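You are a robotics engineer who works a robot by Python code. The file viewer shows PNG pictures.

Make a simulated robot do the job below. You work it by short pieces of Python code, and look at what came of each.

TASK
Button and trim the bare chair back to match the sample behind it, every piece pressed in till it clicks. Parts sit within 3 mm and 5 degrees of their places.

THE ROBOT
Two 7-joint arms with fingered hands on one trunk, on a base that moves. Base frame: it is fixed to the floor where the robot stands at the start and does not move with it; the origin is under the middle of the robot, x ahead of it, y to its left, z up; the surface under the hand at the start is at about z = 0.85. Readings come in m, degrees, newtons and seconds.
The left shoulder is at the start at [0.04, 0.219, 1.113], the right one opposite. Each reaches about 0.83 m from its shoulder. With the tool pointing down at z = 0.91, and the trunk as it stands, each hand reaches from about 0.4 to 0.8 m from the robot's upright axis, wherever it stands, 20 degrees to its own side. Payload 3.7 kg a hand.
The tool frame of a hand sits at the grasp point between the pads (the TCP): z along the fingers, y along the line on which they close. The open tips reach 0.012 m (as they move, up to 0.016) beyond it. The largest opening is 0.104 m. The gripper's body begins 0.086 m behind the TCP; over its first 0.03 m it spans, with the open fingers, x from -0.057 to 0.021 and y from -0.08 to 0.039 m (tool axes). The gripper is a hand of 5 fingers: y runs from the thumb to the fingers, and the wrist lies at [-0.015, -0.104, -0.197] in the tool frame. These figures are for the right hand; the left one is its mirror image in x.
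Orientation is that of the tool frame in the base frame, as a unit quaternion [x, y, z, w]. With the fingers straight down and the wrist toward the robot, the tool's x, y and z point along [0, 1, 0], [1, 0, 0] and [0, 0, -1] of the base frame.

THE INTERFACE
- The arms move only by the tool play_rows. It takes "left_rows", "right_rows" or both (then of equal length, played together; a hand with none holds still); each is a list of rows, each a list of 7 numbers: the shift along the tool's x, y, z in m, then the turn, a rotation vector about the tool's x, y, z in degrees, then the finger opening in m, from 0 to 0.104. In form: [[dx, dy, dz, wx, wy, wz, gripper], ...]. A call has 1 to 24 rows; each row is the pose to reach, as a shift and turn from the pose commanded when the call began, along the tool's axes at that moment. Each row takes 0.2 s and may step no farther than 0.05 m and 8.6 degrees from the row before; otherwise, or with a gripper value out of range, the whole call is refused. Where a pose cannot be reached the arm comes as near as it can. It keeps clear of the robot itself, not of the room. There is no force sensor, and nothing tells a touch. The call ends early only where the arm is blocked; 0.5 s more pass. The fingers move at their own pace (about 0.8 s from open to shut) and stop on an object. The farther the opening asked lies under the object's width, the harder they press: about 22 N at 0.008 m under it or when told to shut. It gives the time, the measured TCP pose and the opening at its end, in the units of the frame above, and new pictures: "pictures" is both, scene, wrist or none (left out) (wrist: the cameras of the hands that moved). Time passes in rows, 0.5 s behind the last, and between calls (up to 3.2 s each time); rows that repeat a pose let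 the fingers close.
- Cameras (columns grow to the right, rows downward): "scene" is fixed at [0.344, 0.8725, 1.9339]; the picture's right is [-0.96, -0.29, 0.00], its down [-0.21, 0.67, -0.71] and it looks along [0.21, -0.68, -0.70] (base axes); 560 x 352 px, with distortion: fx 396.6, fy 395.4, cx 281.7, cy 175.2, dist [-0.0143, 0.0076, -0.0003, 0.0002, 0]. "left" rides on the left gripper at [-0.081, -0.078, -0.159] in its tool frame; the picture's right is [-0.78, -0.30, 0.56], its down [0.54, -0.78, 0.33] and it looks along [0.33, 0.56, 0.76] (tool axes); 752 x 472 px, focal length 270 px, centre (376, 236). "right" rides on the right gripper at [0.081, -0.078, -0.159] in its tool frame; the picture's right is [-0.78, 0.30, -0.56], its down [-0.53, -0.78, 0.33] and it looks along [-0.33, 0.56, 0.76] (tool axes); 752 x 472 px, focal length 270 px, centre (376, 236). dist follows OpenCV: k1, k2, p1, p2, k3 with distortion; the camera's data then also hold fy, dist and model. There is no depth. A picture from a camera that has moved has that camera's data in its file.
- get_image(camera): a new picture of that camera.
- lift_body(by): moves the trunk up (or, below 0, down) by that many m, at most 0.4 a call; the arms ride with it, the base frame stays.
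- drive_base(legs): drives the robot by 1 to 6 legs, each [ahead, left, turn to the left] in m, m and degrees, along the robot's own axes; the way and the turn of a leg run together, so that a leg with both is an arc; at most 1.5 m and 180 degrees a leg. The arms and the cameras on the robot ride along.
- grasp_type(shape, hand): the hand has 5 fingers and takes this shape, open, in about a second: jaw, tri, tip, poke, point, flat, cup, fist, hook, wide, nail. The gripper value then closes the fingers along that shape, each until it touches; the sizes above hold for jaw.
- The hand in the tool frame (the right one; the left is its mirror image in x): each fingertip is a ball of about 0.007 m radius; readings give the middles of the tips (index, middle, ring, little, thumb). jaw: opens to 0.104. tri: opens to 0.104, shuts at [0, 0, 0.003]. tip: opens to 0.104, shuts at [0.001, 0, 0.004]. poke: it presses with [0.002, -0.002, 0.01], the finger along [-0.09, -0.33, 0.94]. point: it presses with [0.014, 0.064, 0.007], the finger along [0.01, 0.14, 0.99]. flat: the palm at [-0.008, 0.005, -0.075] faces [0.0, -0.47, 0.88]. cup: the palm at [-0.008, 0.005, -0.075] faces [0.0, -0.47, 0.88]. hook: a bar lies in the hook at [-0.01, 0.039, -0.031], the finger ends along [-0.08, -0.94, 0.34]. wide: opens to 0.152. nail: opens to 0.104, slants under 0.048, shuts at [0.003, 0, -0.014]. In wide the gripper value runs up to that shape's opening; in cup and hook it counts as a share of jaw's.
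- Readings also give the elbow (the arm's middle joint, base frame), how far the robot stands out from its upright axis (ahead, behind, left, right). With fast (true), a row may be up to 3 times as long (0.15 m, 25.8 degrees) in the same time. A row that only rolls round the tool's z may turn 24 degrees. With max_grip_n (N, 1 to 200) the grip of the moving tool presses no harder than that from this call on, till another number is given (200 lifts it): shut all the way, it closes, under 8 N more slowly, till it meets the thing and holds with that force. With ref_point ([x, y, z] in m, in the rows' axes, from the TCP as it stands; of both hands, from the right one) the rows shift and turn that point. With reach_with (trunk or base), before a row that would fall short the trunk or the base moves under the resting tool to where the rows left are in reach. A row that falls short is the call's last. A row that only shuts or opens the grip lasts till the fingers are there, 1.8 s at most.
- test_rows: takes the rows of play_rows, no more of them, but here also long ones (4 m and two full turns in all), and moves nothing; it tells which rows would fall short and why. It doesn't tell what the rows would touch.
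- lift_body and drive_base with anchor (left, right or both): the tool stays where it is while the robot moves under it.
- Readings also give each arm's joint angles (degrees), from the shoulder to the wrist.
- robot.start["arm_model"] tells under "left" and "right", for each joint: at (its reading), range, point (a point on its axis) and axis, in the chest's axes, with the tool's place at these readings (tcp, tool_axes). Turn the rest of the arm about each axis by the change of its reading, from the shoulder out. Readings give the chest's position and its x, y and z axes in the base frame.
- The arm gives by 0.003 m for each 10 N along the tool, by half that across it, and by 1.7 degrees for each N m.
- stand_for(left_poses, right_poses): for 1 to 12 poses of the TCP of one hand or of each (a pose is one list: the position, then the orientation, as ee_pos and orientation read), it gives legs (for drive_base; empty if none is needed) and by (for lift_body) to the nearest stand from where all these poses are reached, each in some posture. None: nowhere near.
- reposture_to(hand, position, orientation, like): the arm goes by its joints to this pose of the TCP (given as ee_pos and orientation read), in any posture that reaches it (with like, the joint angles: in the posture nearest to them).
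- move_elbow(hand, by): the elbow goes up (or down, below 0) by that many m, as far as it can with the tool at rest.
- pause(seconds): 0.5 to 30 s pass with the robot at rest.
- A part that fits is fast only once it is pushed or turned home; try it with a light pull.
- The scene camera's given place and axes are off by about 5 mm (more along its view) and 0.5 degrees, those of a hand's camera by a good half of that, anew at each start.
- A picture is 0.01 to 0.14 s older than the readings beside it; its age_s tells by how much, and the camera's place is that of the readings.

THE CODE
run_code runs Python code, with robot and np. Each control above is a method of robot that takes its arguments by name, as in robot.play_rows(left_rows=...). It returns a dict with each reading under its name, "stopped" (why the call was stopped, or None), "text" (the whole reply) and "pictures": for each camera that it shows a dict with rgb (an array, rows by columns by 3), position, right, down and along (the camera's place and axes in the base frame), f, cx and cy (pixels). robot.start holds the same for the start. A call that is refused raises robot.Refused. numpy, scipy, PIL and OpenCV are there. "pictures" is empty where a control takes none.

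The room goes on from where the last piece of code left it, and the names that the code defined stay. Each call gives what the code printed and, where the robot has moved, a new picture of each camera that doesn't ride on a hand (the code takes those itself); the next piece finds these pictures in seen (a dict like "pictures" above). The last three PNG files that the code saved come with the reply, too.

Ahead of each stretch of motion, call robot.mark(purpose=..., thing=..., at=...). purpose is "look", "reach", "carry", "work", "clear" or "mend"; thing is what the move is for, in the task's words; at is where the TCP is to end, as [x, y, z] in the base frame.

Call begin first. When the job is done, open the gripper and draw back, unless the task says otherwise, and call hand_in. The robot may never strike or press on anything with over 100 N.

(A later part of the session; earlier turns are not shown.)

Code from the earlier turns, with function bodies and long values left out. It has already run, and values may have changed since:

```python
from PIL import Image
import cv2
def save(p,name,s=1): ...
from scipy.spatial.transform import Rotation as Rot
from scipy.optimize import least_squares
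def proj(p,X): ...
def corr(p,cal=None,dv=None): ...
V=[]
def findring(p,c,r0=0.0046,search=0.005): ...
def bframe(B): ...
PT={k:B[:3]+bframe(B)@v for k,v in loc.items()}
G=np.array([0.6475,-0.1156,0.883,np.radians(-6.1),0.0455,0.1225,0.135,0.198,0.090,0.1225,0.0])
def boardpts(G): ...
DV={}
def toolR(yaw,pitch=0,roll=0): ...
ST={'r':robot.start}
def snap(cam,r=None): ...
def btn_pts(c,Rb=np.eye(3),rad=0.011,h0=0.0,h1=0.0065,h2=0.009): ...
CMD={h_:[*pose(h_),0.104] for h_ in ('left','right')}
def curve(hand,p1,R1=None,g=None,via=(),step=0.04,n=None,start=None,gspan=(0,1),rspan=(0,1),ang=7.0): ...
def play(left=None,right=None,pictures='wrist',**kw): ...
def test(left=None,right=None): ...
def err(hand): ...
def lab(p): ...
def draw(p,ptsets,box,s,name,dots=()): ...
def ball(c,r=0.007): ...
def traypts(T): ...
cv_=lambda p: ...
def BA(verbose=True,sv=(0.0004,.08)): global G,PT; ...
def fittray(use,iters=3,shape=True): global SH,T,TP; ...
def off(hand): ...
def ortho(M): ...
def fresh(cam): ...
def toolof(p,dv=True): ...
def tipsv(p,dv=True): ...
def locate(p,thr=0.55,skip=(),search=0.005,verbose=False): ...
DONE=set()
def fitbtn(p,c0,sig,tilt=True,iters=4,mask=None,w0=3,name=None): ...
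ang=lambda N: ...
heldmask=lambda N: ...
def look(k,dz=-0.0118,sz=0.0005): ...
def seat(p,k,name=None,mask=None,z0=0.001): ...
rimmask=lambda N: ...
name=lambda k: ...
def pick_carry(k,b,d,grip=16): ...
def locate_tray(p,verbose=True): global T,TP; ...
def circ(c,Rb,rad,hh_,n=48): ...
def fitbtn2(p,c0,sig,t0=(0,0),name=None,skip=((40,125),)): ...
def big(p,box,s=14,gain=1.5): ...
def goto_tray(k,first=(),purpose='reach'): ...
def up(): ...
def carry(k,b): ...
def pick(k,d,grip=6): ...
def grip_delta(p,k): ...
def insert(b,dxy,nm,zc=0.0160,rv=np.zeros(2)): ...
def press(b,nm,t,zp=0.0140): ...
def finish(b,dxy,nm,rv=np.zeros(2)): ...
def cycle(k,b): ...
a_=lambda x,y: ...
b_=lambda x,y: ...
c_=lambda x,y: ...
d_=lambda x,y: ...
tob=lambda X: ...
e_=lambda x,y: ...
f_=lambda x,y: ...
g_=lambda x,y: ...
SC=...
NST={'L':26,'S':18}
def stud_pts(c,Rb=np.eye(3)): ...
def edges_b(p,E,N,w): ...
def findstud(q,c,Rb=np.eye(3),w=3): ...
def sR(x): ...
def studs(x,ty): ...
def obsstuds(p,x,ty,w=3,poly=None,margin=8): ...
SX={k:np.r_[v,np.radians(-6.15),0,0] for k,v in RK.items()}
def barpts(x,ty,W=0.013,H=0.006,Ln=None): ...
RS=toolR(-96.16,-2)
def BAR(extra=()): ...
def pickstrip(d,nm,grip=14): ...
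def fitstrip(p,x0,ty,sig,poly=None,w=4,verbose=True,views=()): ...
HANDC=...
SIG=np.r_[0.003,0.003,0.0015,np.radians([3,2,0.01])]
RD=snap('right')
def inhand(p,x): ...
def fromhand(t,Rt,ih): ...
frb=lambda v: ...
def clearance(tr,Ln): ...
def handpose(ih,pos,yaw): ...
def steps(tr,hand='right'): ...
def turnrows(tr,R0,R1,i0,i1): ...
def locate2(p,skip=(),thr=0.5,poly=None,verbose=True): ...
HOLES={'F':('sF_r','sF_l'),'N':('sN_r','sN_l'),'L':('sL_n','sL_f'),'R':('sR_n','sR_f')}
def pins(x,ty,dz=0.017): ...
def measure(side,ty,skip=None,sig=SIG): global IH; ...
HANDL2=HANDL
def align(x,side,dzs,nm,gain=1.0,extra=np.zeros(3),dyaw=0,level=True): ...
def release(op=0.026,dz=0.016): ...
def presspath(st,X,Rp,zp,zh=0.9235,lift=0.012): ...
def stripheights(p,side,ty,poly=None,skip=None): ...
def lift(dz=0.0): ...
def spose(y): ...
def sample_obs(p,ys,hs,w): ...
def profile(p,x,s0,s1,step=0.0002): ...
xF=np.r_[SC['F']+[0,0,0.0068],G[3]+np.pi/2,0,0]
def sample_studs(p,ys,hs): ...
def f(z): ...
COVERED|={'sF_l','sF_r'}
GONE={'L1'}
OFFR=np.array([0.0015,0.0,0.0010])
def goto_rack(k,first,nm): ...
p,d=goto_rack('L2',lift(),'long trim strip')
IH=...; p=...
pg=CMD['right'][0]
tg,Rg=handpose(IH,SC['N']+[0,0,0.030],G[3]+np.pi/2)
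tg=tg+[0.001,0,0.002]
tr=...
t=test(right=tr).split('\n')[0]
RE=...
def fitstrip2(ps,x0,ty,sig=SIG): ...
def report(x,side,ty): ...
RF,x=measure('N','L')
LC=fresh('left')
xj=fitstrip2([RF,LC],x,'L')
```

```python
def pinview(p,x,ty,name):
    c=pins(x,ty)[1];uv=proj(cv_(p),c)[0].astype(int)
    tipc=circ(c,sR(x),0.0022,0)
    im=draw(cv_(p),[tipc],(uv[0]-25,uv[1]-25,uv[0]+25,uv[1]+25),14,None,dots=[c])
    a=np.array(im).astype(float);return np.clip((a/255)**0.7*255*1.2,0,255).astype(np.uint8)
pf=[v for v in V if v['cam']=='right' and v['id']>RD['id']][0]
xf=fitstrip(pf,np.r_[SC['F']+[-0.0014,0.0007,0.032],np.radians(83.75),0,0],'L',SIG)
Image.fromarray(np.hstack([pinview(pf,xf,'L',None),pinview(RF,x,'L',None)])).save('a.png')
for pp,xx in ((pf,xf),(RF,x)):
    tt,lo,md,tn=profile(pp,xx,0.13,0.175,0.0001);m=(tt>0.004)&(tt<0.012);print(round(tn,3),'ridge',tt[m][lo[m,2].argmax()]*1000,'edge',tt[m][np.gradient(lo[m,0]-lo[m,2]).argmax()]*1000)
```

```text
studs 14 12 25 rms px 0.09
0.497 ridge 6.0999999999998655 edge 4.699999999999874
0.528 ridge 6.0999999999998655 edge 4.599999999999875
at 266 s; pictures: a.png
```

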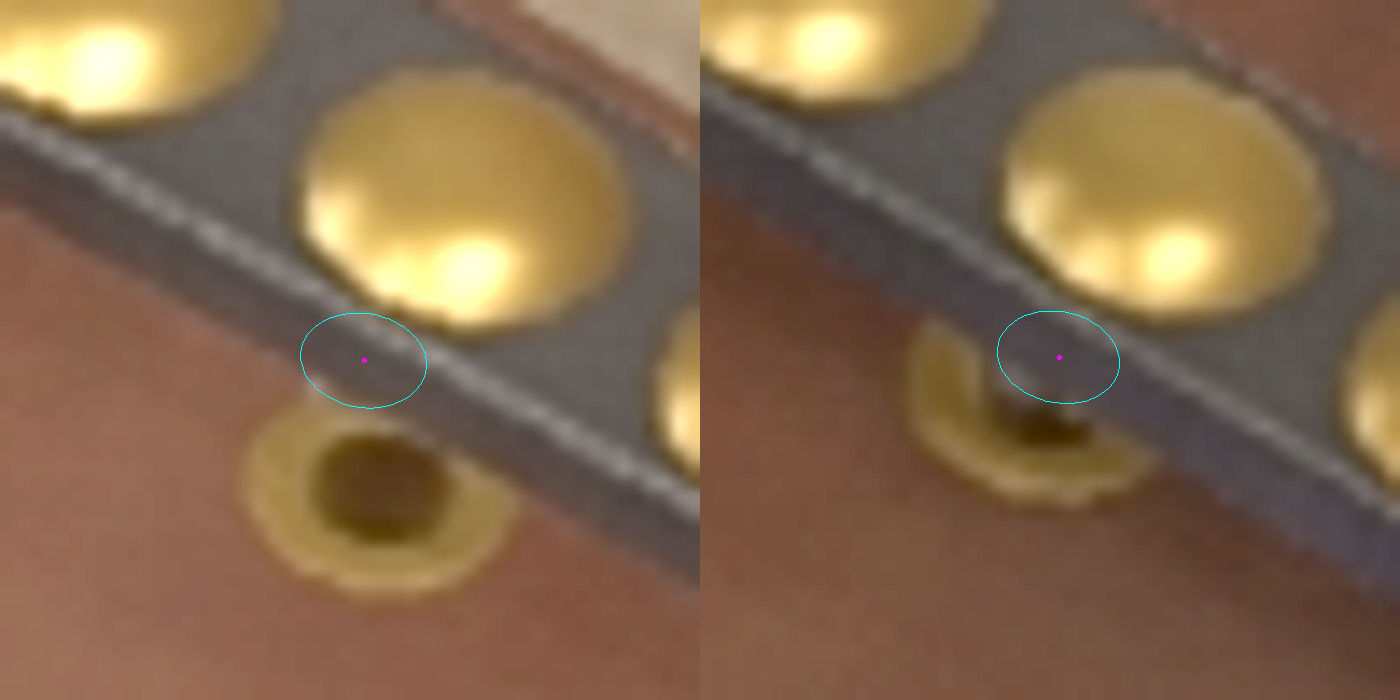

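```python
r=align(xj,'N',(-0.002,-0.005,-0.0085),'long trim strip',gain=0.8,extra=np.array([0.0006,0,0]))
RG,x=measure('N','L');print(toolof(RG)[0])
draw(cv_(RG),[barpts(x,'L',H=0.005)],(40,80,420,340),3,'a.png');
```

```text
locate {'b00': 0.1, 'b01': 0.0, 'b10': 0.1, 'b20': 0.1, 'b21': 0.1, 'b30': 0.1, 'b40': 0.1, 'cNL': 0.0, 'sL_n': 0.0} [0.1 1.2 0.8] [-0.01  0.04 -0.07]
studs 12 5 25 rms px 0.14
cmd err [-0.3  0.7  1.3] in hand [ 1.   1.  -0.1] ypr [79.33  0.04 -0.12]
pin tips to holes (board axes) [array([-9.6,  0.7,  1.9]), array([8. , 0.1, 1.7])]
[ 0.5057 -0.1     0.9087]
at 267 s; pictures: scene, a.png
```

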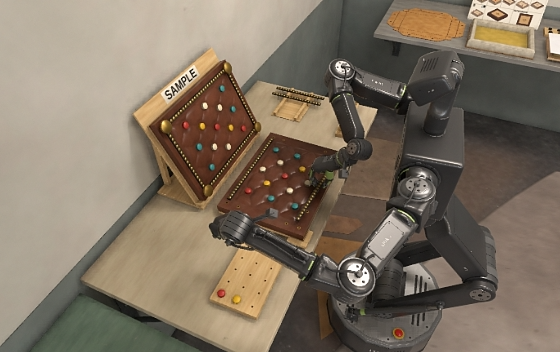

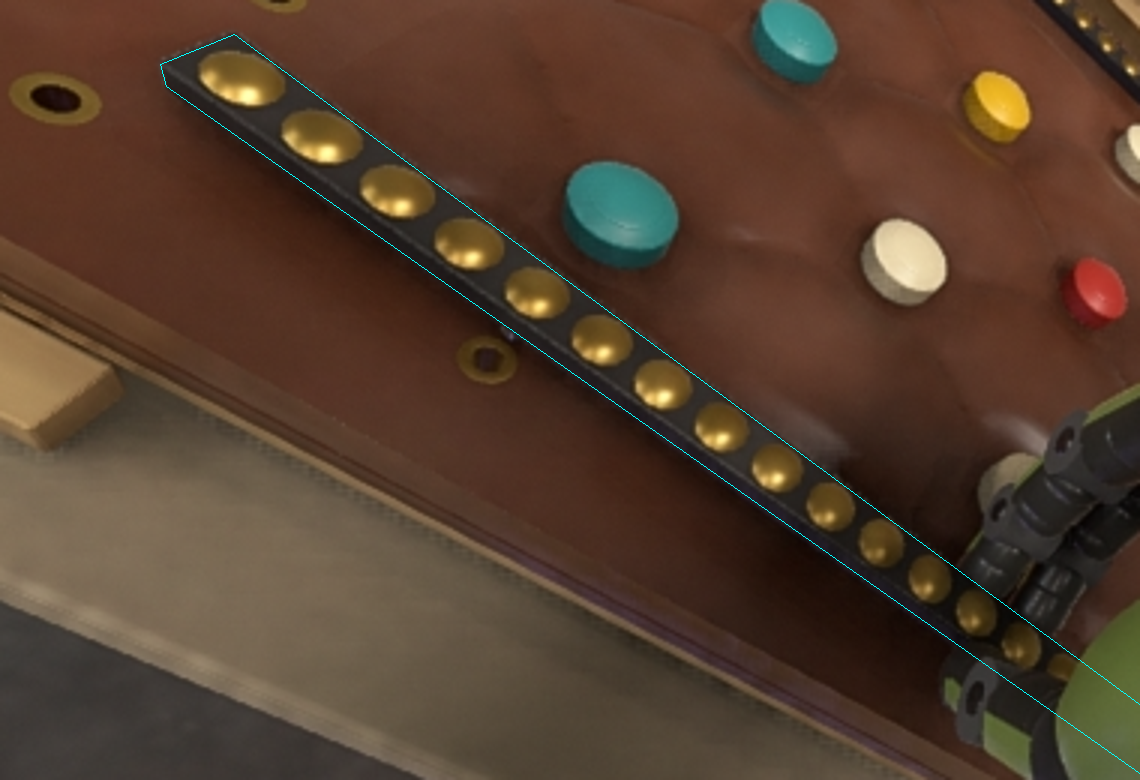

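```python
r=ST['r'];print(r['right_gripper_width'],np.array(r['right_fingertips'])[[0,1,4]].ravel(),RF['tips'][[0,1,4]].ravel(),RE['tips'][[0,1,4]].ravel())
c,Rc,g=CMD['right']
robot.mark(purpose='mend',thing='long trim strip',at=list(map(float,c+[0,0,0.005])))
r=play(right=[(c+[0,0,0.005],Rc,g),(c+[0,0,0.009],Rc,g)])
print(r['right_gripper_width'],np.array(r['right_fingertips'])[[0,1,4]].ravel())
RH,x=measure('N','L')
b_=(335,250,415,330)
Image.fromarray(np.vstack([np.hstack([big(pp,b_,7,1.8) for pp in (RE,RF)]),np.hstack([big(pp,b_,7,1.8) for pp in (RG,RH)])])).save('a.png')
```

```text
0.0136 [ 0.0078  0.0126  0.003  -0.0092  0.012   0.0034  0.001  -0.0114  0.0017] [ 0.0073  0.0128  0.0041 -0.0089  0.0126  0.0037  0.0019 -0.0113  0.0013] [ 0.0097  0.0129  0.0036 -0.0089  0.0126  0.0037 -0.0002 -0.0111  0.0022]
0.0134 [ 0.0085  0.014   0.0031 -0.0092  0.012   0.0034  0.0008 -0.011   0.0019]
locate {'b00': 0.0, 'b01': 0.1, 'b10': 0.0, 'b20': 0.1, 'b21': 0.2, 'b30': 0.1, 'b40': 0.0, 'cNL': 0.0, 'sL_n': 0.0} [0.7 0.4 0.5] [ 0.    0.05 -0.04]
studs 13 5 25 rms px 0.16
cmd err [-1.2  0.4 -4.2] in hand [0.8 1.1 1.1] ypr [80.21  0.23  0.15]
pin tips to holes (board axes) [array([-8.6, -0.1,  4.5]), array([ 5.3, -0.5,  3.5])]
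at 268 s; pictures: scene, a.png
```

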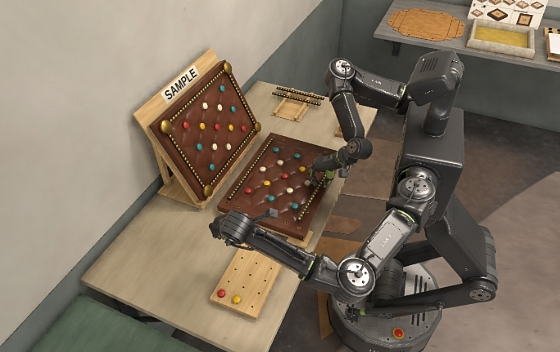

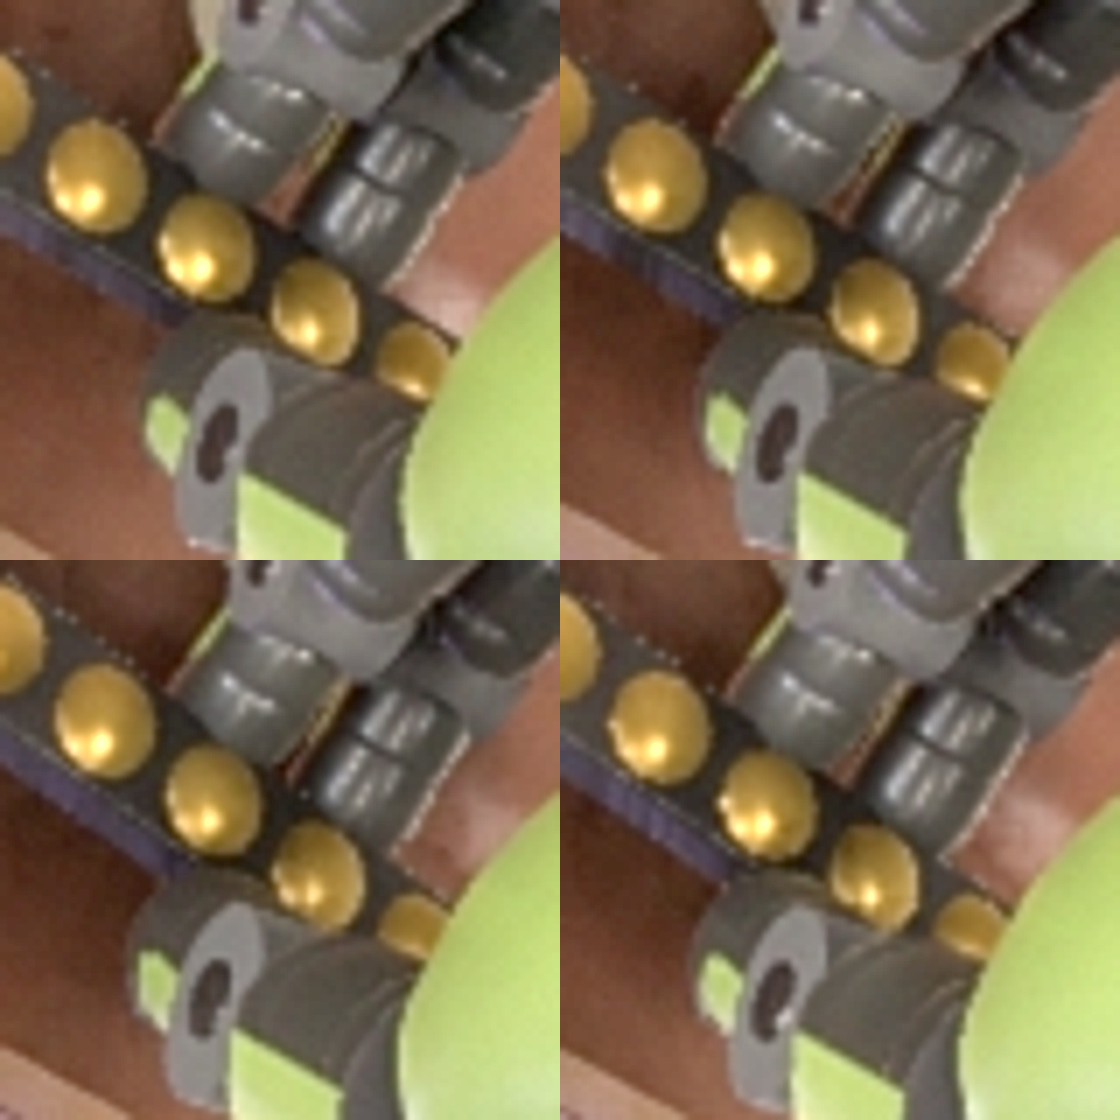

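```python
def measure2(side,ty,left=True):
    global IH
    p=fresh('right');locate2(p,skip=HOLES[side],verbose=False);t,Rt=toolof(p)
    x=fitstrip(p,fromhand(t,Rt,IH),ty,SIG);IH=inhand(p,x)
    print('in hand',(IH[0]*1000).round(1),'yaw in hand',np.degrees(np.arctan2(IH[1][1,0],IH[1][0,0])).round(2));report(x,side,ty)
    return p,x
print(np.degrees(np.arctan2(IH[1][1,0],IH[1][0,0])).round(2))
p,x=measure2('N','L')
r=align(x,'N',(0.0005,0.0005),'long trim strip',extra=np.array([0.0005,0,0]))
print(r['right_gripper_width'],np.array(r['right_fingertips'])[[0,1,4]].ravel())
RF,x=measure('N','L');print(np.degrees(np.arctan2(IH[1][1,0],IH[1][0,0])).round(2))
Image.fromarray(pinview(RF,x,'L',None)).save('a.png')
```

```text
4.35
studs 13 5 25 rms px 0.19
in hand [0.8 1.1 1. ] yaw in hand 4.34
pin tips to holes (board axes) [array([-8.5, -0.1,  4.6]), array([ 5.4, -0.5,  3.5])]
0.0134 [ 0.0085  0.014   0.0031 -0.0092  0.012   0.0034  0.0008 -0.011   0.0019]
locate {'b00': 0.1, 'b01': 0.0, 'b10': 0.0, 'b20': 0.1, 'b21': 0.2, 'b30': 0.1, 'b40': 0.1, 'cNL': 0.1, 'sL_n': 0.2, 'sL_f': 0.1} [0.5 0.3 0.9] [ 0.06  0.06 -0.07]
studs 13 5 25 rms px 0.17
cmd err [-0.8  0.3 -4.1] in hand [0.8 1.1 1. ] ypr [83.14  0.13 -0.27]
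pin tips to holes (board axes) [array([0.2, 0.1, 5.1]), array([1.8, 0.1, 4.5])]
4.42
at 269 s; pictures: scene, a.png
```

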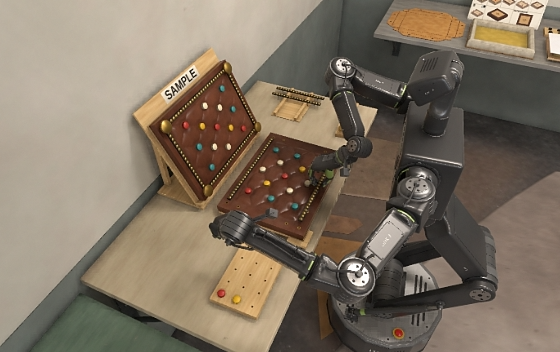

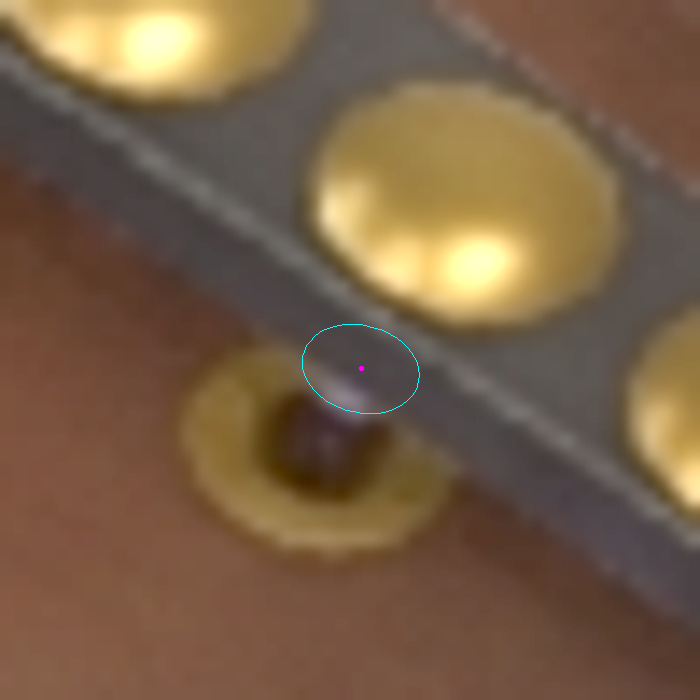

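```python
r=align(x,'N',(-0.001,-0.003,-0.006,-0.0095),'long trim strip',gain=0.8,extra=np.array([0.0003,0,0]))
print(r['right_gripper_width'],np.array(r['right_fingertips'])[[0,1,4]].ravel())
RG,x=measure('N','L');print(toolof(RG)[0])
draw(cv_(RG),[barpts(x,'L',H=0.005)],(40,80,420,340),3,'a.png');
```

```text
0.0133 [ 0.0085  0.014   0.0031 -0.0092  0.012   0.0034  0.0008 -0.011   0.0019]
locate {'b00': 0.1, 'b01': 0.1, 'b10': 0.0, 'b20': 0.1, 'b21': 0.2, 'b30': 0.1, 'b40': 0.1, 'cNL': 0.0, 'sL_n': 0.0} [0.3 0.2 0.1] [ 0.06  0.07 -0.09]
studs 13 5 25 rms px 0.14
cmd err [-0.8  1.  -3.4] in hand [0.6 1.1 1. ] ypr [83.57  0.97  0.02]
pin tips to holes (board axes) [array([ 0.4,  0.2, -2. ]), array([ 0.2,  0.2, -6. ])]
[ 0.5068 -0.0998  0.9039]
at 270 s; pictures: scene, a.png
```

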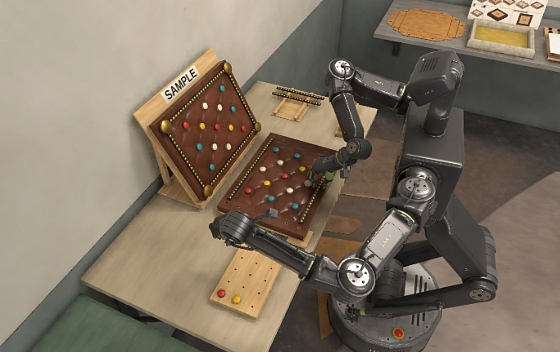

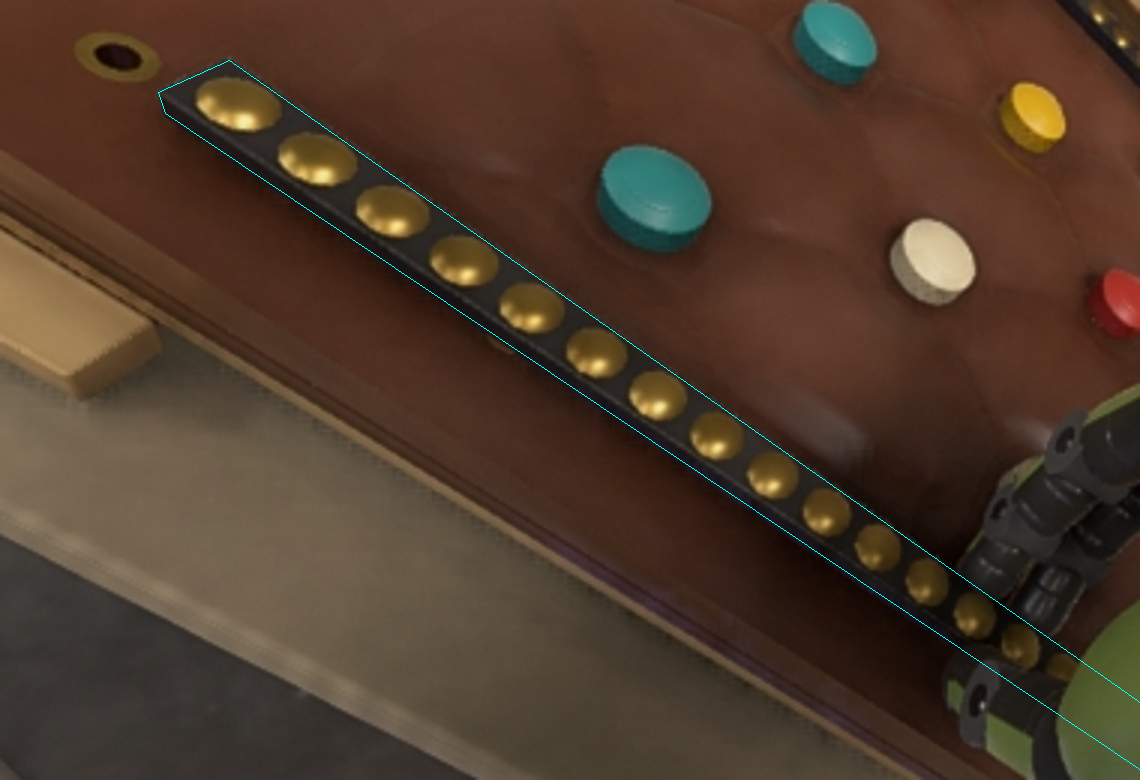

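```python
robot.mark(purpose='work',thing='long trim strip',at=[0.507,-0.1,0.92])
r=play(right=release())
p=snap('right');x=stripheights(p,'N','L')
LC=fresh('left');stripheights(LC,'N','L',poly=HANDL2);
xj=fitstrip2([p,LC],x,'L');print([((u-PT[k])@bframe(G)*1000).round(1) for u,k in zip(pins(xj,'L',0),HOLES['N'])])
```

```text
locate {'b00': 0.0, 'b01': 0.1, 'b10': 0.1, 'b20': 0.1, 'b30': 0.1, 'b40': 0.0, 'cNL': 0.0, 'sL_n': 0.0, 'cFL': 0.1, 'sL_f': 0.1} [1.5 0.6 0.4] [ 0.07  0.1  -0.  ]
studs 16 2 25 rms px 0.16
bar top over holes (board axes) [array([-0. ,  0.2,  8.6]), array([-0.5,  0.2,  8.5])]
locate {'b00': 0.1, 'b10': 0.1, 'b20': 0.1, 'b40': 0.1, 'cNL': 0.0, 'sL_n': 0.0, 'cFL': 0.2, 'sL_f': 0.1} [-0.5 -0.3  0.1] [ 0.05 -0.04  0.01]
studs 6 20 25 rms px 0.04
bar top over holes (board axes) [array([ 0.3, -0. ,  8.6]), array([-0.1,  0. ,  7.9])]
joint [16, 6] [83.64  0.03 -0.  ]
[array([0.1, 0.3, 8.5]), array([-0.3,  0.3,  8.4])]
at 271 s; pictures: scene
```

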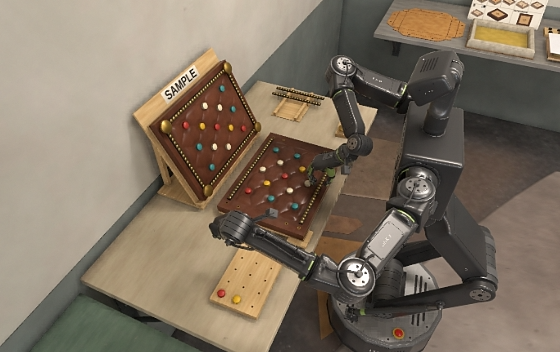

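```python
def presshere(X,Rp,nm,zp=0.9005):
    c,Rc,g=CMD['right']
    robot.mark(purpose='work',thing=nm,at=[float(X[0]),float(X[1]),0.91])
    return [(np.r_[X[:2],0.9235],Rp,0.012),(np.r_[X[:2],0.9235],Rp,0.0)]+[(np.r_[X[:2],z],Rp,0.0) for z in (0.916,0.9095,0.904,zp)]
r=play(right=presshere(SC['N']+[0.002,0,0],toolR(-6.5,-1),'long trim strip'));print(err('right'))
p=snap('right');x=stripheights(p,'N','L');print(toolof(p)[0])
LC=fresh('left');stripheights(LC,'N','L',poly=HANDL2);
xj=fitstrip2([p,LC],x,'L');print([((u-PT[k])@bframe(G)*1000).round(1) for u,k in zip(pins(xj,'L',0),HOLES['N'])])
```

```text
right at [ 0.5118 -0.0986  0.9098] err mm [2.2 1.  9.3] deg [-0.22 -0.69 -0.31] w 0.0001
locate {'b00': 0.1, 'b01': 0.1, 'b10': 0.0, 'b20': 0.1, 'b21': 0.2, 'b30': 0.1, 'b40': 0.0, 'cNL': 0.1, 'sL_n': 0.2} [-0.2  1.2  1. ] [ 0.01  0.04 -0.09]
studs 13 4 25 rms px 0.13
bar top over holes (board axes) [array([0.1, 0.1, 7.4]), array([-0.7,  0.2,  7.1])]
[ 0.5109 -0.0982  0.9092]
locate {'b00': 0.2, 'b10': 0.1, 'b20': 0.1, 'b40': 0.0, 'cNL': 0.0, 'sL_n': 0.0, 'cFL': 0.1, 'sL_f': 0.1} [ 0.1 -0.5 -0.2] [ 0.    0.02 -0.03]
studs 7 19 25 rms px 0.04
bar top over holes (board axes) [array([ 0.1, -0. ,  7.5]), array([-0.4,  0. ,  6.9])]
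joint [13, 7] [83.69  0.08  0.  ]
[array([0.1, 0.1, 7.5]), array([-0.5,  0.2,  7.1])]
at 274 s; pictures: scene
```

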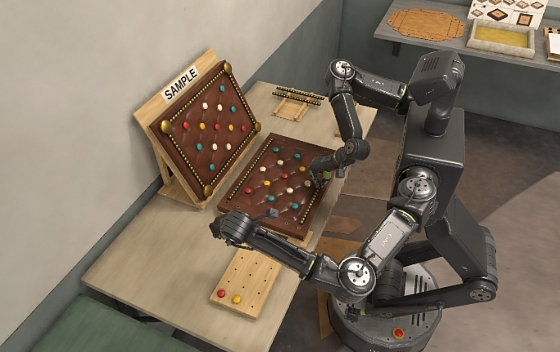

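```python
tr=lift();X=PT['sN_r']+bframe(G)@[0.002,0.003,0]
tr+=presspath(tr[-1],X,toolR(-12,-1),0.9015)
print(len(tr),steps(tr),test(right=tr).split('\n')[0])
robot.mark(purpose='work',thing='long trim strip',at=[float(X[0]),float(X[1]),0.91])
r=play(right=tr);print(err('right'))
p=snap('right');x=stripheights(p,'N','L');print(toolof(p)[0])
LC=fresh('left');stripheights(LC,'N','L',poly=HANDL2);
xj=fitstrip2([p,LC],x,'L');print([((u-PT[k])@bframe(G)*1000).round(1) for u,k in zip(pins(xj,'L',0),HOLES['N'])])
x=fitstrip(p,xF,'L',np.r_[0.0005,0.0005,0.003,np.radians([0.2,2,0.01])]);print('far strip',[((u-PT[k])@bframe(G)*1000).round(1) for u,k in zip(pins(x,'L',0),HOLES['F'])])
```

```text
10 (np.float64(0.03853399527230461), np.float64(1.7359374999999997)) every row is in reach
right at [ 0.4962 -0.213   0.911 ] err mm [-0.2  3.1  9.5] deg [ 0.29 -0.58 -0.09] w 0.0001
locate {'b01': 0.1, 'b02': 0.1, 'b10': 0.1, 'b11': 0.1, 'b21': 0.1, 'b22': 0.1, 'b30': 0.0, 'b31': 0.0, 'b41': 0.1} [0.5 0.6 1. ] [-0.02  0.03 -0.07]
studs 14 5 18 rms px 0.12
bar top over holes (board axes) [array([0.2, 0. , 6.8]), array([-0.6,  0.1,  7.3])]
[ 0.4949 -0.2146  0.9101]
locate {'b00': 0.2, 'b10': 0.0, 'b20': 0.0, 'b40': 0.1, 'cNL': 0.0, 'sL_n': 0.0, 'cFL': 0.0, 'sL_f': 0.0} [-0.1  0.1  0.4] [-0.01 -0.01  0.  ]
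studs 7 19 25 rms px 0.04
bar top over holes (board axes) [array([ 0.1, -0. ,  7.4]), array([-0.4,  0. ,  7.3])]
joint [14, 7] [83.68 -0.06 -0.  ]
[array([0.2, 0. , 7. ]), array([-0.4,  0.1,  7.2])]
studs 15 0 14 rms px 0.08
far strip [array([-1.2,  0. ,  6.6]), array([-0.3,  0.1,  6.6])]
at 276 s; pictures: scene
```

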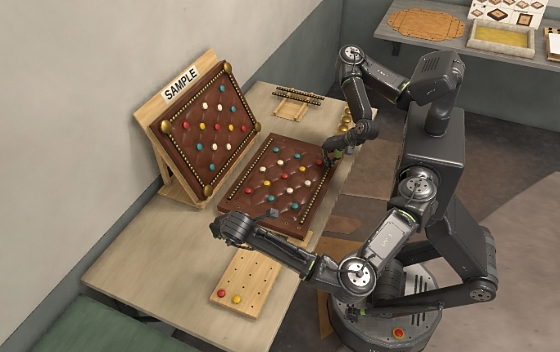

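```python
COVERED|={'sN_l','sN_r'}
OFFR=np.array([0.0008,-0.0018,0.0010])
def pickstrip(d,nm,grip=10):
    pg=CMD['right'][0]+d
    robot.mark(purpose='reach',thing=nm,at=list(map(float,pg)))
    r=play(right=[(pg,RS,0.028),(pg,RS,0.022),(pg,RS,0.017),(pg,RS,0.0)],max_grip_n=grip)
    print('gripped',r['right_gripper_width'],np.array(r['right_fingertips'])[[0,1,4]].ravel())
    return r
p,d=goto_rack('S1',lift(),'short trim strip')
if p and np.abs(d).max()<0.004:
    r=pickstrip(d+[0,0.0008,0],'short trim strip');p=snap('right');x=fitstrip(p,SX['S1'],'S',SIG);IH=inhand(p,x);print(IH[0]*1000,np.degrees(x[3:]))
save(p,'r.png',2)
```

```text
21 (np.float64(0.041977021210547305), np.float64(6.011773730843733))
studs 8 8 17 rms px 0.08
{'S1': 7, 'S2': 8} rms 0.39 dv [ 0.9  0.  -0.4] strip moved [ 0.  -0.1  0.1] -6.1 cmd err [-1.4  1.8 -1.4] shift [ 0.6 -0.9  0.4]
gripped 0.0106 [ 0.0092  0.0125  0.0041 -0.0091  0.0114  0.0041  0.0001 -0.0123  0.0034]
studs 8 8 17 rms px 0.04
[-0.1728  0.023   0.4505] [-5.9599  0.1068 -0.    ]
at 283 s; pictures: scene, r.png
```

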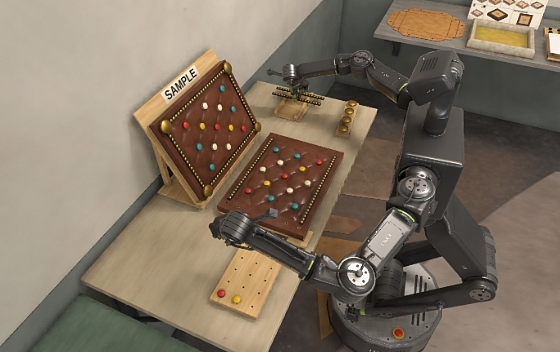

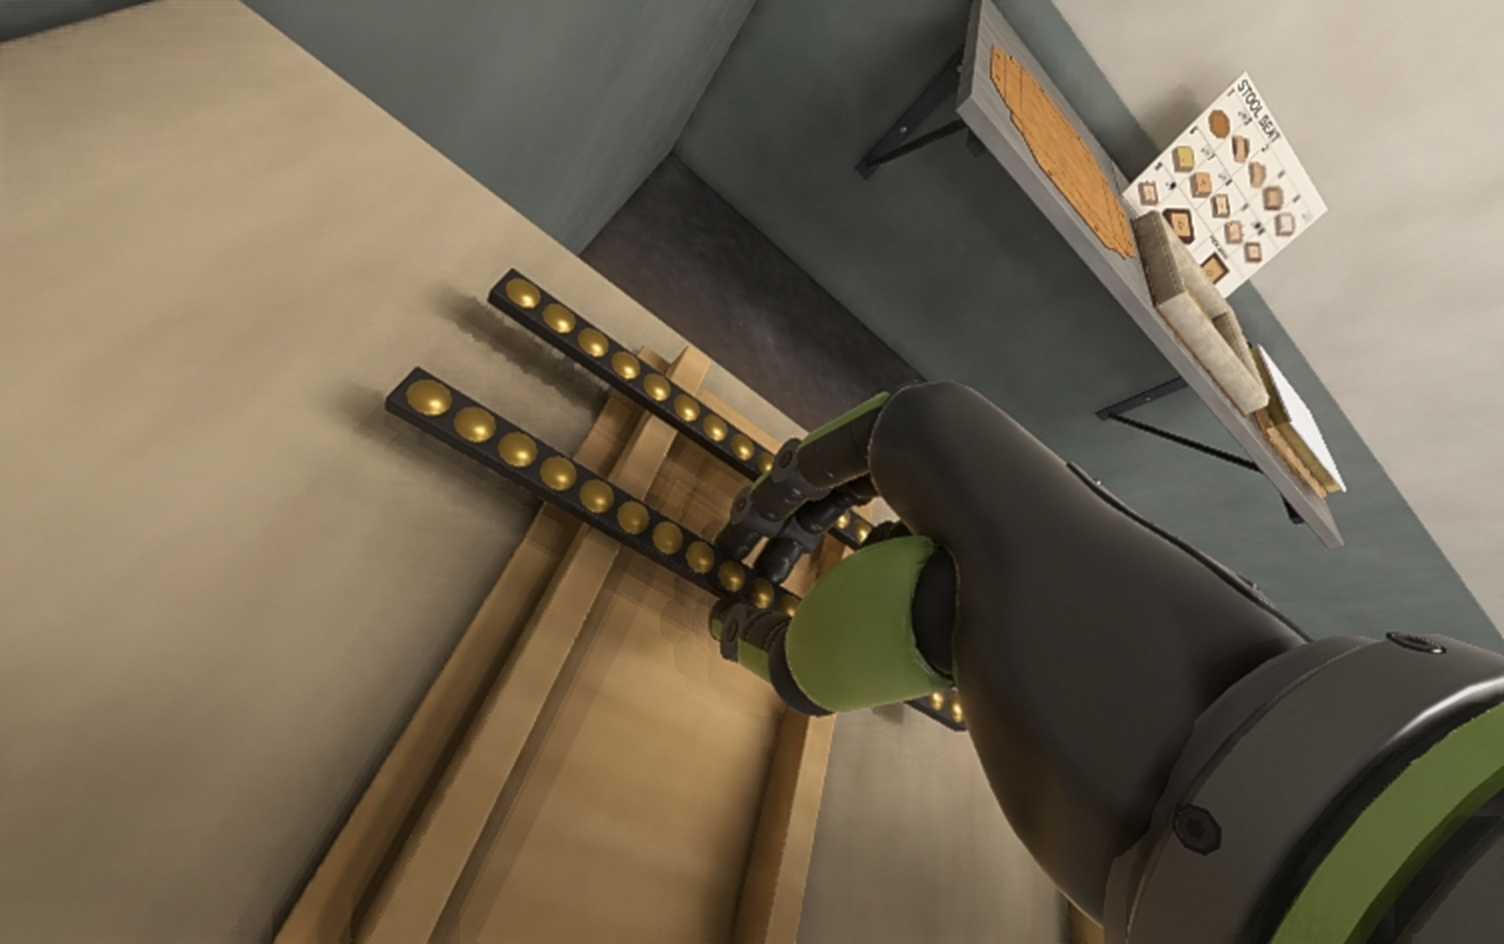

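```python
GONE.add('S1')
pg=CMD['right'][0]
tg,Rg=handpose(IH,SC['R']+[0,0,0.027],G[3]);tg=tg+[0.001,-0.001,0.002]
tr=[(pg+[0,0,z],RS,0.0) for z in (0.004,0.014,0.030)]
tr+=curve('right',tg,Rg,via=[np.r_[pg[:2]+[-0.03,0.01],0.985],np.r_[tg[:2],0.985]],start=tr[-1])
t=test(right=tr).split('\n')[0];print(len(tr),clearance(tr,0.24),steps(tr),t)
if t.startswith('every') and clearance(tr,0.24)>0.035:
    robot.mark(purpose='carry',thing='short trim strip',at=list(map(float,tg)))
    r=play(right=tr);print(err('right'),r['right_gripper_width'],np.array(r['right_fingertips'])[[0,1,4]].ravel())
    RE,x=measure('R','S')
    draw(cv_(RE),[barpts(x,'S',H=0.005)],(100,130,550,472),3,'a.png',dots=pins(x,'S')+[PT[k] for k in PT if k not in DONE])
    Image.fromarray(pinview(RE,x,'S',None)).save('b.png')
```

```text
17 0.054189018502571185 (np.float64(0.03756327866889661), np.float64(0.059330063854618)) every row is in reach
right at [ 0.6209 -0.3081  0.917 ] err mm [-0.1  1.5 -2.5] deg [-0.35  0.04 -0.01] w 0.0098 0.0098 [ 0.01    0.0117  0.0042 -0.0091  0.0114  0.0041  0.0001 -0.0123  0.0034]
code13:17: RuntimeWarning: invalid value encountered in divide
  tt=(m*t).sum(1)/m.sum(1)
Traceback (most recent call last):
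  File "code86", line 10, in <module>
    RE,x=measure('R','S')
         ~~~~~~~^^^^^^^^^
  File "code64", line 34, in measure
    p=snap('right');locate2(p,skip=HOLES[side] if skip is None else skip);t,Rt=toolof(p)
                    ~~~~~~~^^^^^^^^^^^^^^^^^^^^^^^^^^^^^^^^^^^^^^^^^^^^^^
  File "code64", line 18, in locate2
    X=PT[k]+[0,0,0.0013];x,e,_=fitbtn(p,X,np.array([.003,.003,.00002]),False,iters=3,w0=4 if rep==0 else 2)
                               ~~~~~~^^^^^^^^^^^^^^^^^^^^^^^^^^^^^^^^^^^^^^^^^^^^^^^^^^^^^^^^^^^^^^^^^^^^^^
  File "code22", line 24, in fitbtn
    s=least_squares(f,x,x_scale=0.001,loss='soft_l1',f_scale=1);x=s.x
ValueError: Residuals are not finite in the initial point.
at 287 s; pictures: scene
```

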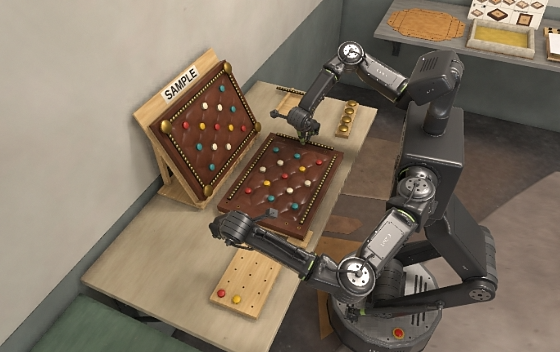

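```python
PLACED={'F':('L',np.r_[SC['F']+[0,0,0.0069],G[3]+np.pi/2,0,0]),'N':('L',np.r_[SC['N']+[0,0,0.0070],G[3]+np.pi/2,0,0])}
def locate2(p,skip=(),thr=0.5,poly=None,verbose=True,strips=True):
    poly=HANDC if poly is None else poly
    DV.pop(p['id'],None)
    for rep in range(2):
        q=cv_(p);A=[];U=[];W=[];nm=[]
        for k in boardpts(G):
            if k in skip or k in COVERED or (PT[k]-q['position'])@q['along']<0.04: continue
            uv=proj(q,PT[k])[0];mg=24 if k in DONE else 12
            if not(mg<uv[0]<752-mg and mg<uv[1]<472-mg) or cv2.pointPolygonTest(poly,(float(uv[0]),float(uv[1])),True)>-mg*0.7: continue
            if k in DONE:
                X=PT[k]+[0,0,0.0013];E=proj(q,btn_pts(X))
                if E.min()<3 or E[:,0].max()>748 or E[:,1].max()>468: continue
                try: x,e,_=fitbtn(p,X,np.array([.003,.003,.00002]),False,iters=3,w0=4 if rep==0 else 2)
                except ValueError: continue
                if e<0.4: A.append(X+[0,0,.004]);U.append(proj(q,x[:3]+[0,0,.004])[0]);W.append(0.35);nm.append(k)
            else:
                X,s,_=findring(q,PT[k],search=0.005 if rep==0 else 0.003)
                if s>thr: A.append(PT[k]);U.append(proj(q,X)[0]);W.append(0.2);nm.append(k)
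        ns=0
        if strips:
            for sd,(ty,xs) in PLACED.items():
                for i,u,_ in obsstuds(p,xs,ty,3.5 if rep==0 else 2.5,poly):
                    if 0<i<NST[ty]-1: A.append(studs(xs,ty)[i]);U.append(u);W.append(1.2);ns+=1
        if not A: print('nothing seen');return
        A=np.array(A);U=np.array(U);W=np.array(W)[:,None]
        f=lambda d:np.r_[((proj(corr(p,dv=d),A)-U)/W).ravel(),d/np.r_[[0.001]*3,[np.radians(.1)]*3]]
        s=least_squares(f,np.zeros(6),x_scale=0.001,loss='soft_l1',f_scale=2);DV[p['id']]=s.x
    if verbose: print('locate',dict(zip(nm,map(float,np.linalg.norm(proj(cv_(p),A)-U,axis=1).round(1)))),'studs',ns,(s.x[:3]*1000).round(1),np.degrees(s.x[3:]).round(2))
RE,x=measure('R','S')
draw(cv_(RE),[barpts(x,'S',H=0.005)],(50,130,550,472),3,'a.png',dots=pins(x,'S')+[PT[k] for k in PT if k not in DONE])
Image.fromarray(pinview(RE,x,'S',None)).save('b.png')
```

```text
locate {'b02': 0.4, 'b22': 0.1, 'cNR': 0.1, 'cFR': 0.1} studs 7 [ 1.1 -1.2  2. ] [ 0.05  0.04 -0.02]
studs 8 8 17 rms px 0.06
cmd err [-0.6  0.2 -2.4] in hand [-0.  -0.4  0.4] ypr [-5.58  0.38 -0.32]
pin tips to holes (board axes) [array([ 0.6, -1.8, 10.2]), array([0.4, 1. , 9. ])]
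at 287 s; pictures: a.png, b.png
```

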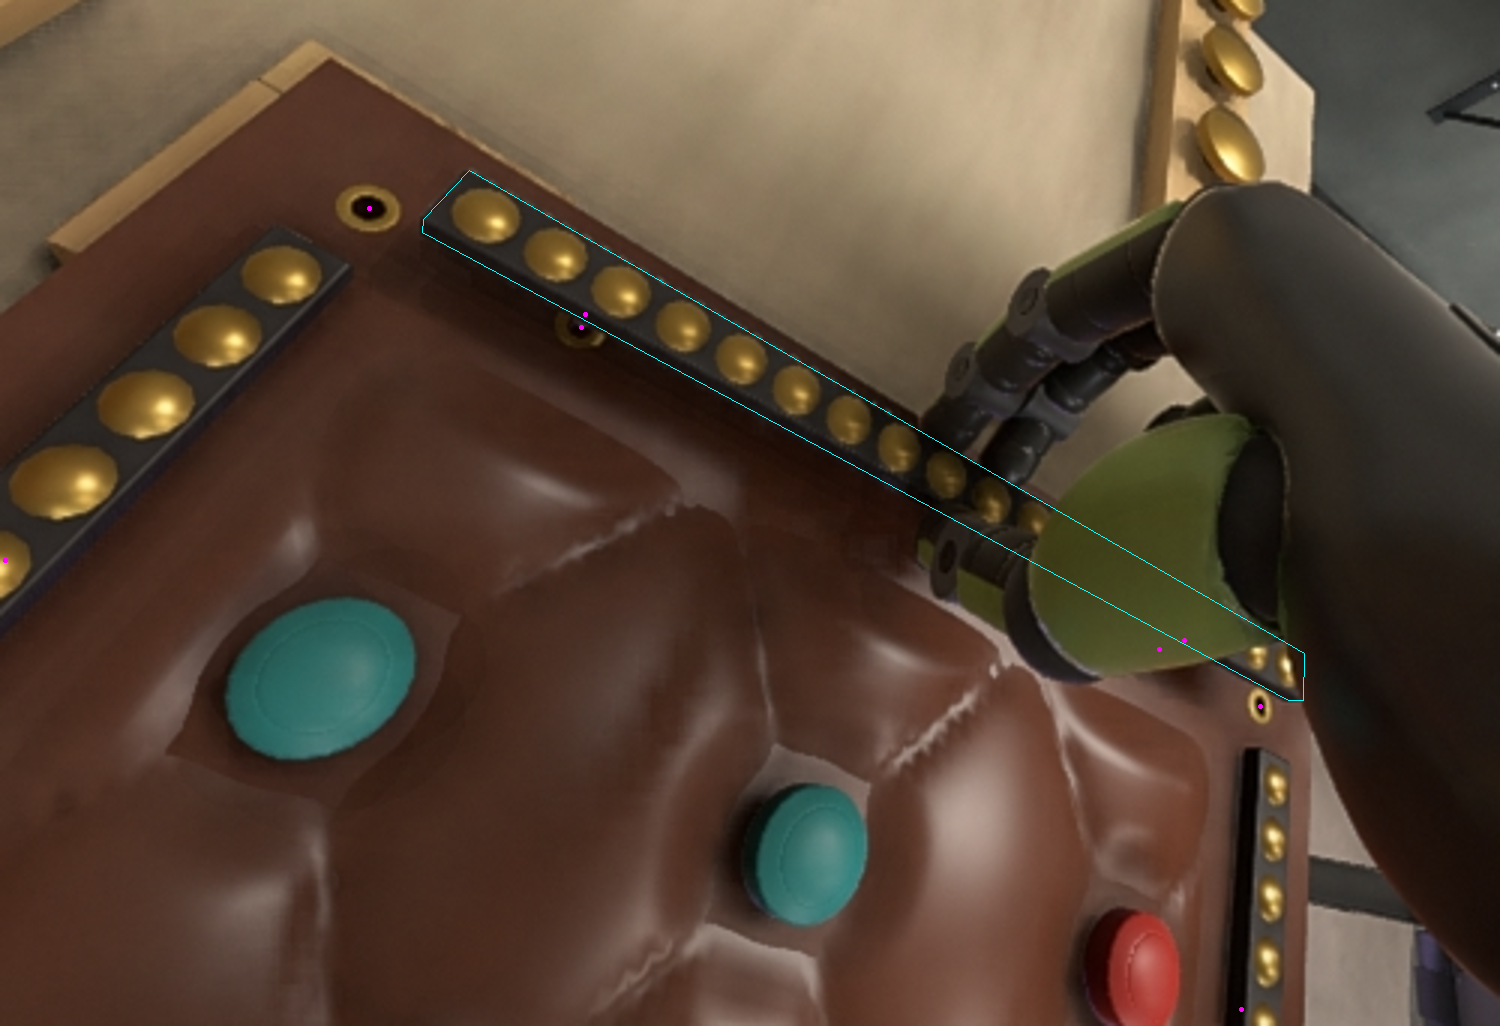

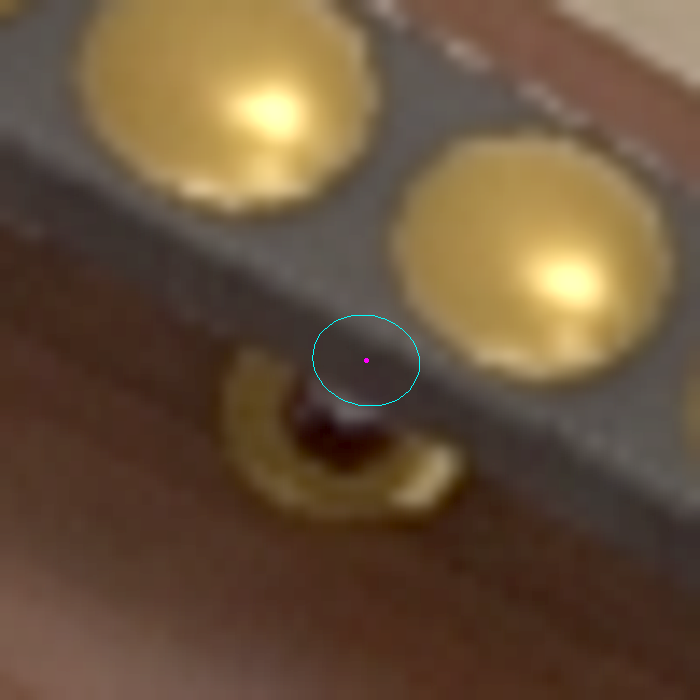

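```python
ex=bframe(G)@[0,-0.0009,0]
r=align(x,'R',(-0.002,-0.0045,-0.0058),'short trim strip',extra=ex,level=False)
print(r['right_gripper_width'],np.array(r['right_fingertips'])[[0,1,4]].ravel())
RF,x=measure('R','S');p,x=measure2('R','S')
Image.fromarray(pinview(p,x,'S',None)).save('b.png')
```

```text
0.0099 [ 0.0083  0.011   0.0043 -0.0091  0.0114  0.0041 -0.0008 -0.0134  0.003 ]
locate {'b02': 0.4, 'b22': 0.0, 'cFR': 0.1} studs 7 [-0.1 -1.1  1.8] [ 0.07  0.   -0.07]
studs 7 11 17 rms px 0.04
cmd err [-1.1  0.4 -2.3] in hand [-0.3 -0.6  0.3] ypr [-6.43 -0.   -0.4 ]
pin tips to holes (board axes) [array([-0.7, -0.7,  4. ]), array([-0.8, -0.6,  4. ])]
studs 8 8 17 rms px 0.04
in hand [-0.4 -0.5  0.5] yaw in hand -1.22
pin tips to holes (board axes) [array([-0.7, -0.8,  3.7]), array([-0.9, -0.6,  3.8])]
at 288 s; pictures: scene, b.png
```

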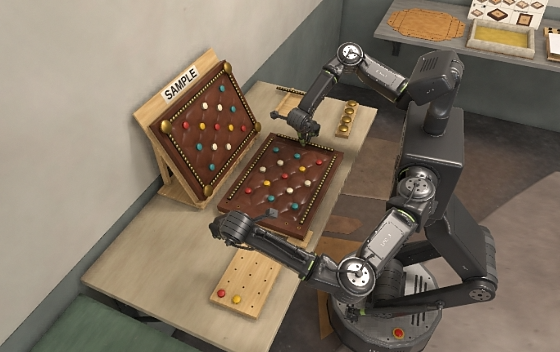

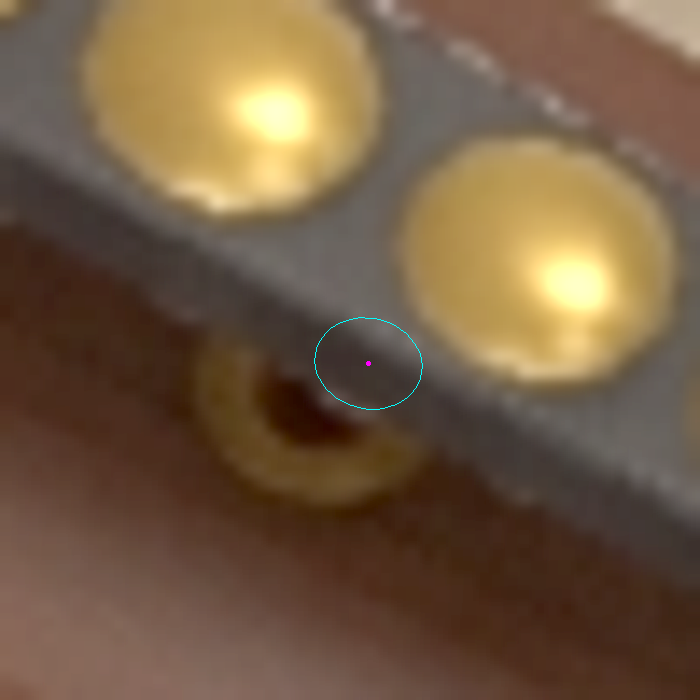

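```python
r=align(x,'R',(-0.0015,-0.0045,-0.0085),'short trim strip',gain=0.9,extra=bframe(G)@[0,-0.0007,0],level=False)
print(r['right_gripper_width'],np.array(r['right_fingertips'])[[0,1,4]].ravel())
RG,x=measure('R','S');print(toolof(RG)[0])
draw(cv_(RG),[barpts(x,'S',H=0.005)],(120,140,520,400),3,'a.png');
```

```text
0.0099 [ 0.0083  0.011   0.0043 -0.0091  0.0114  0.0041 -0.0005 -0.0118  0.0025]
locate {'b02': 0.3, 'b22': 0.1, 'cFR': 0.1} studs 7 [ 0.5 -0.9  1.2] [ 0.04  0.03 -0.1 ]
studs 8 8 17 rms px 0.03
cmd err [-1.3  0.3 -2.8] in hand [-0.3 -0.5  0.3] ypr [-6.49  0.17 -0.31]
pin tips to holes (board axes) [array([-0.2, -0.7, -4.8]), array([-0.3, -0.7, -5.3])]
[ 0.6198 -0.3097  0.9024]
at 289 s; pictures: scene, a.png
```

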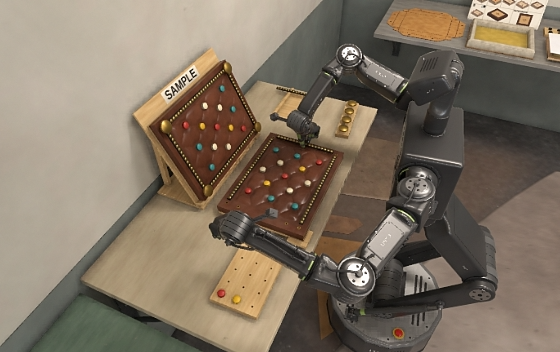

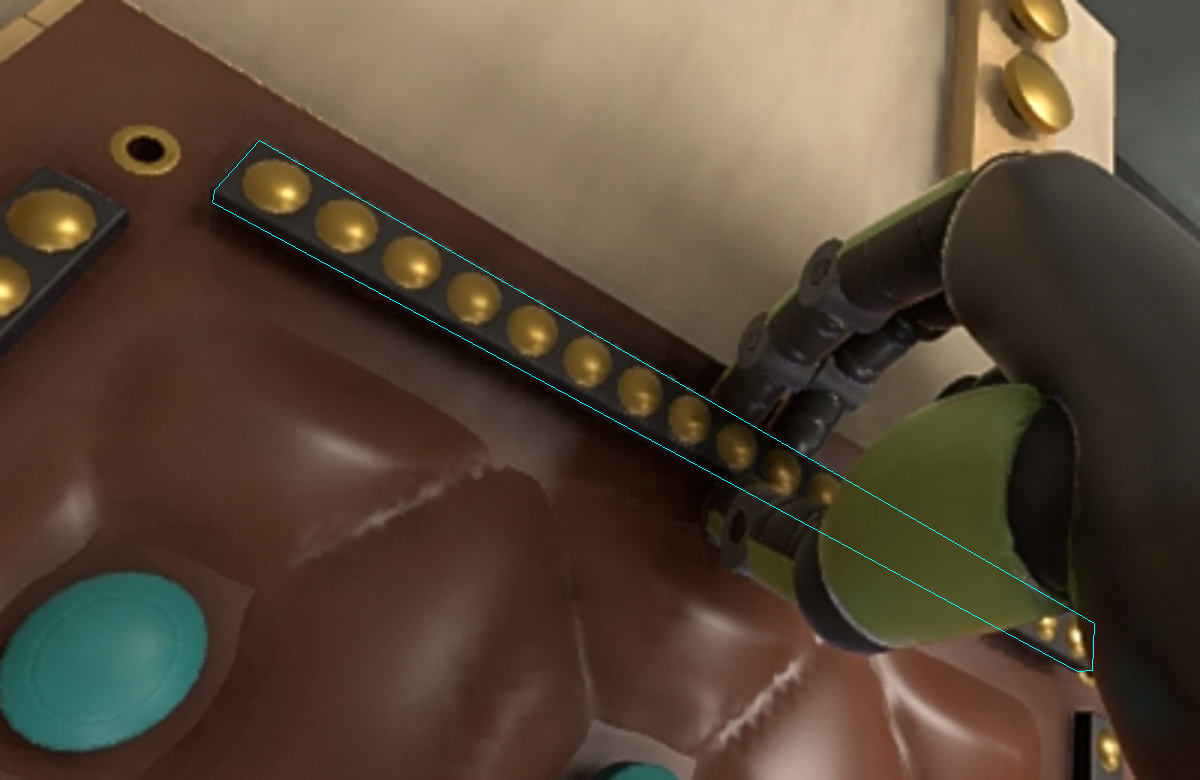

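```python
tr=release()+presshere(SC['R']+bframe(G)@[0.001,-0.002,0],toolR(-96.5,-1),'short trim strip',zp=0.8995)
r=play(right=tr,max_grip_n=12);print(err('right'))
p=snap('right');x=stripheights(p,'R','S');print(toolof(p)[0])
draw(cv_(p),[barpts(x,'S',H=0.005)],(120,140,520,400),3,'a.png');
```

```text
right at [ 0.6207 -0.3088  0.9103] err mm [ 0.1  1.9 10.8] deg [-0.29 -0.5  -0.15] w 0.0002
locate {'b02': 0.4, 'b22': 0.1, 'cFR': 0.1} studs 7 [ 0.1 -1.3  1.7] [ 0.03  0.05 -0.06]
studs 8 10 17 rms px 0.05
bar top over holes (board axes) [array([ 0.6, -0. ,  8.8]), array([0.4, 0.4, 7.1])]
[ 0.6195 -0.3104  0.9101]
at 292 s; pictures: scene, a.png
```

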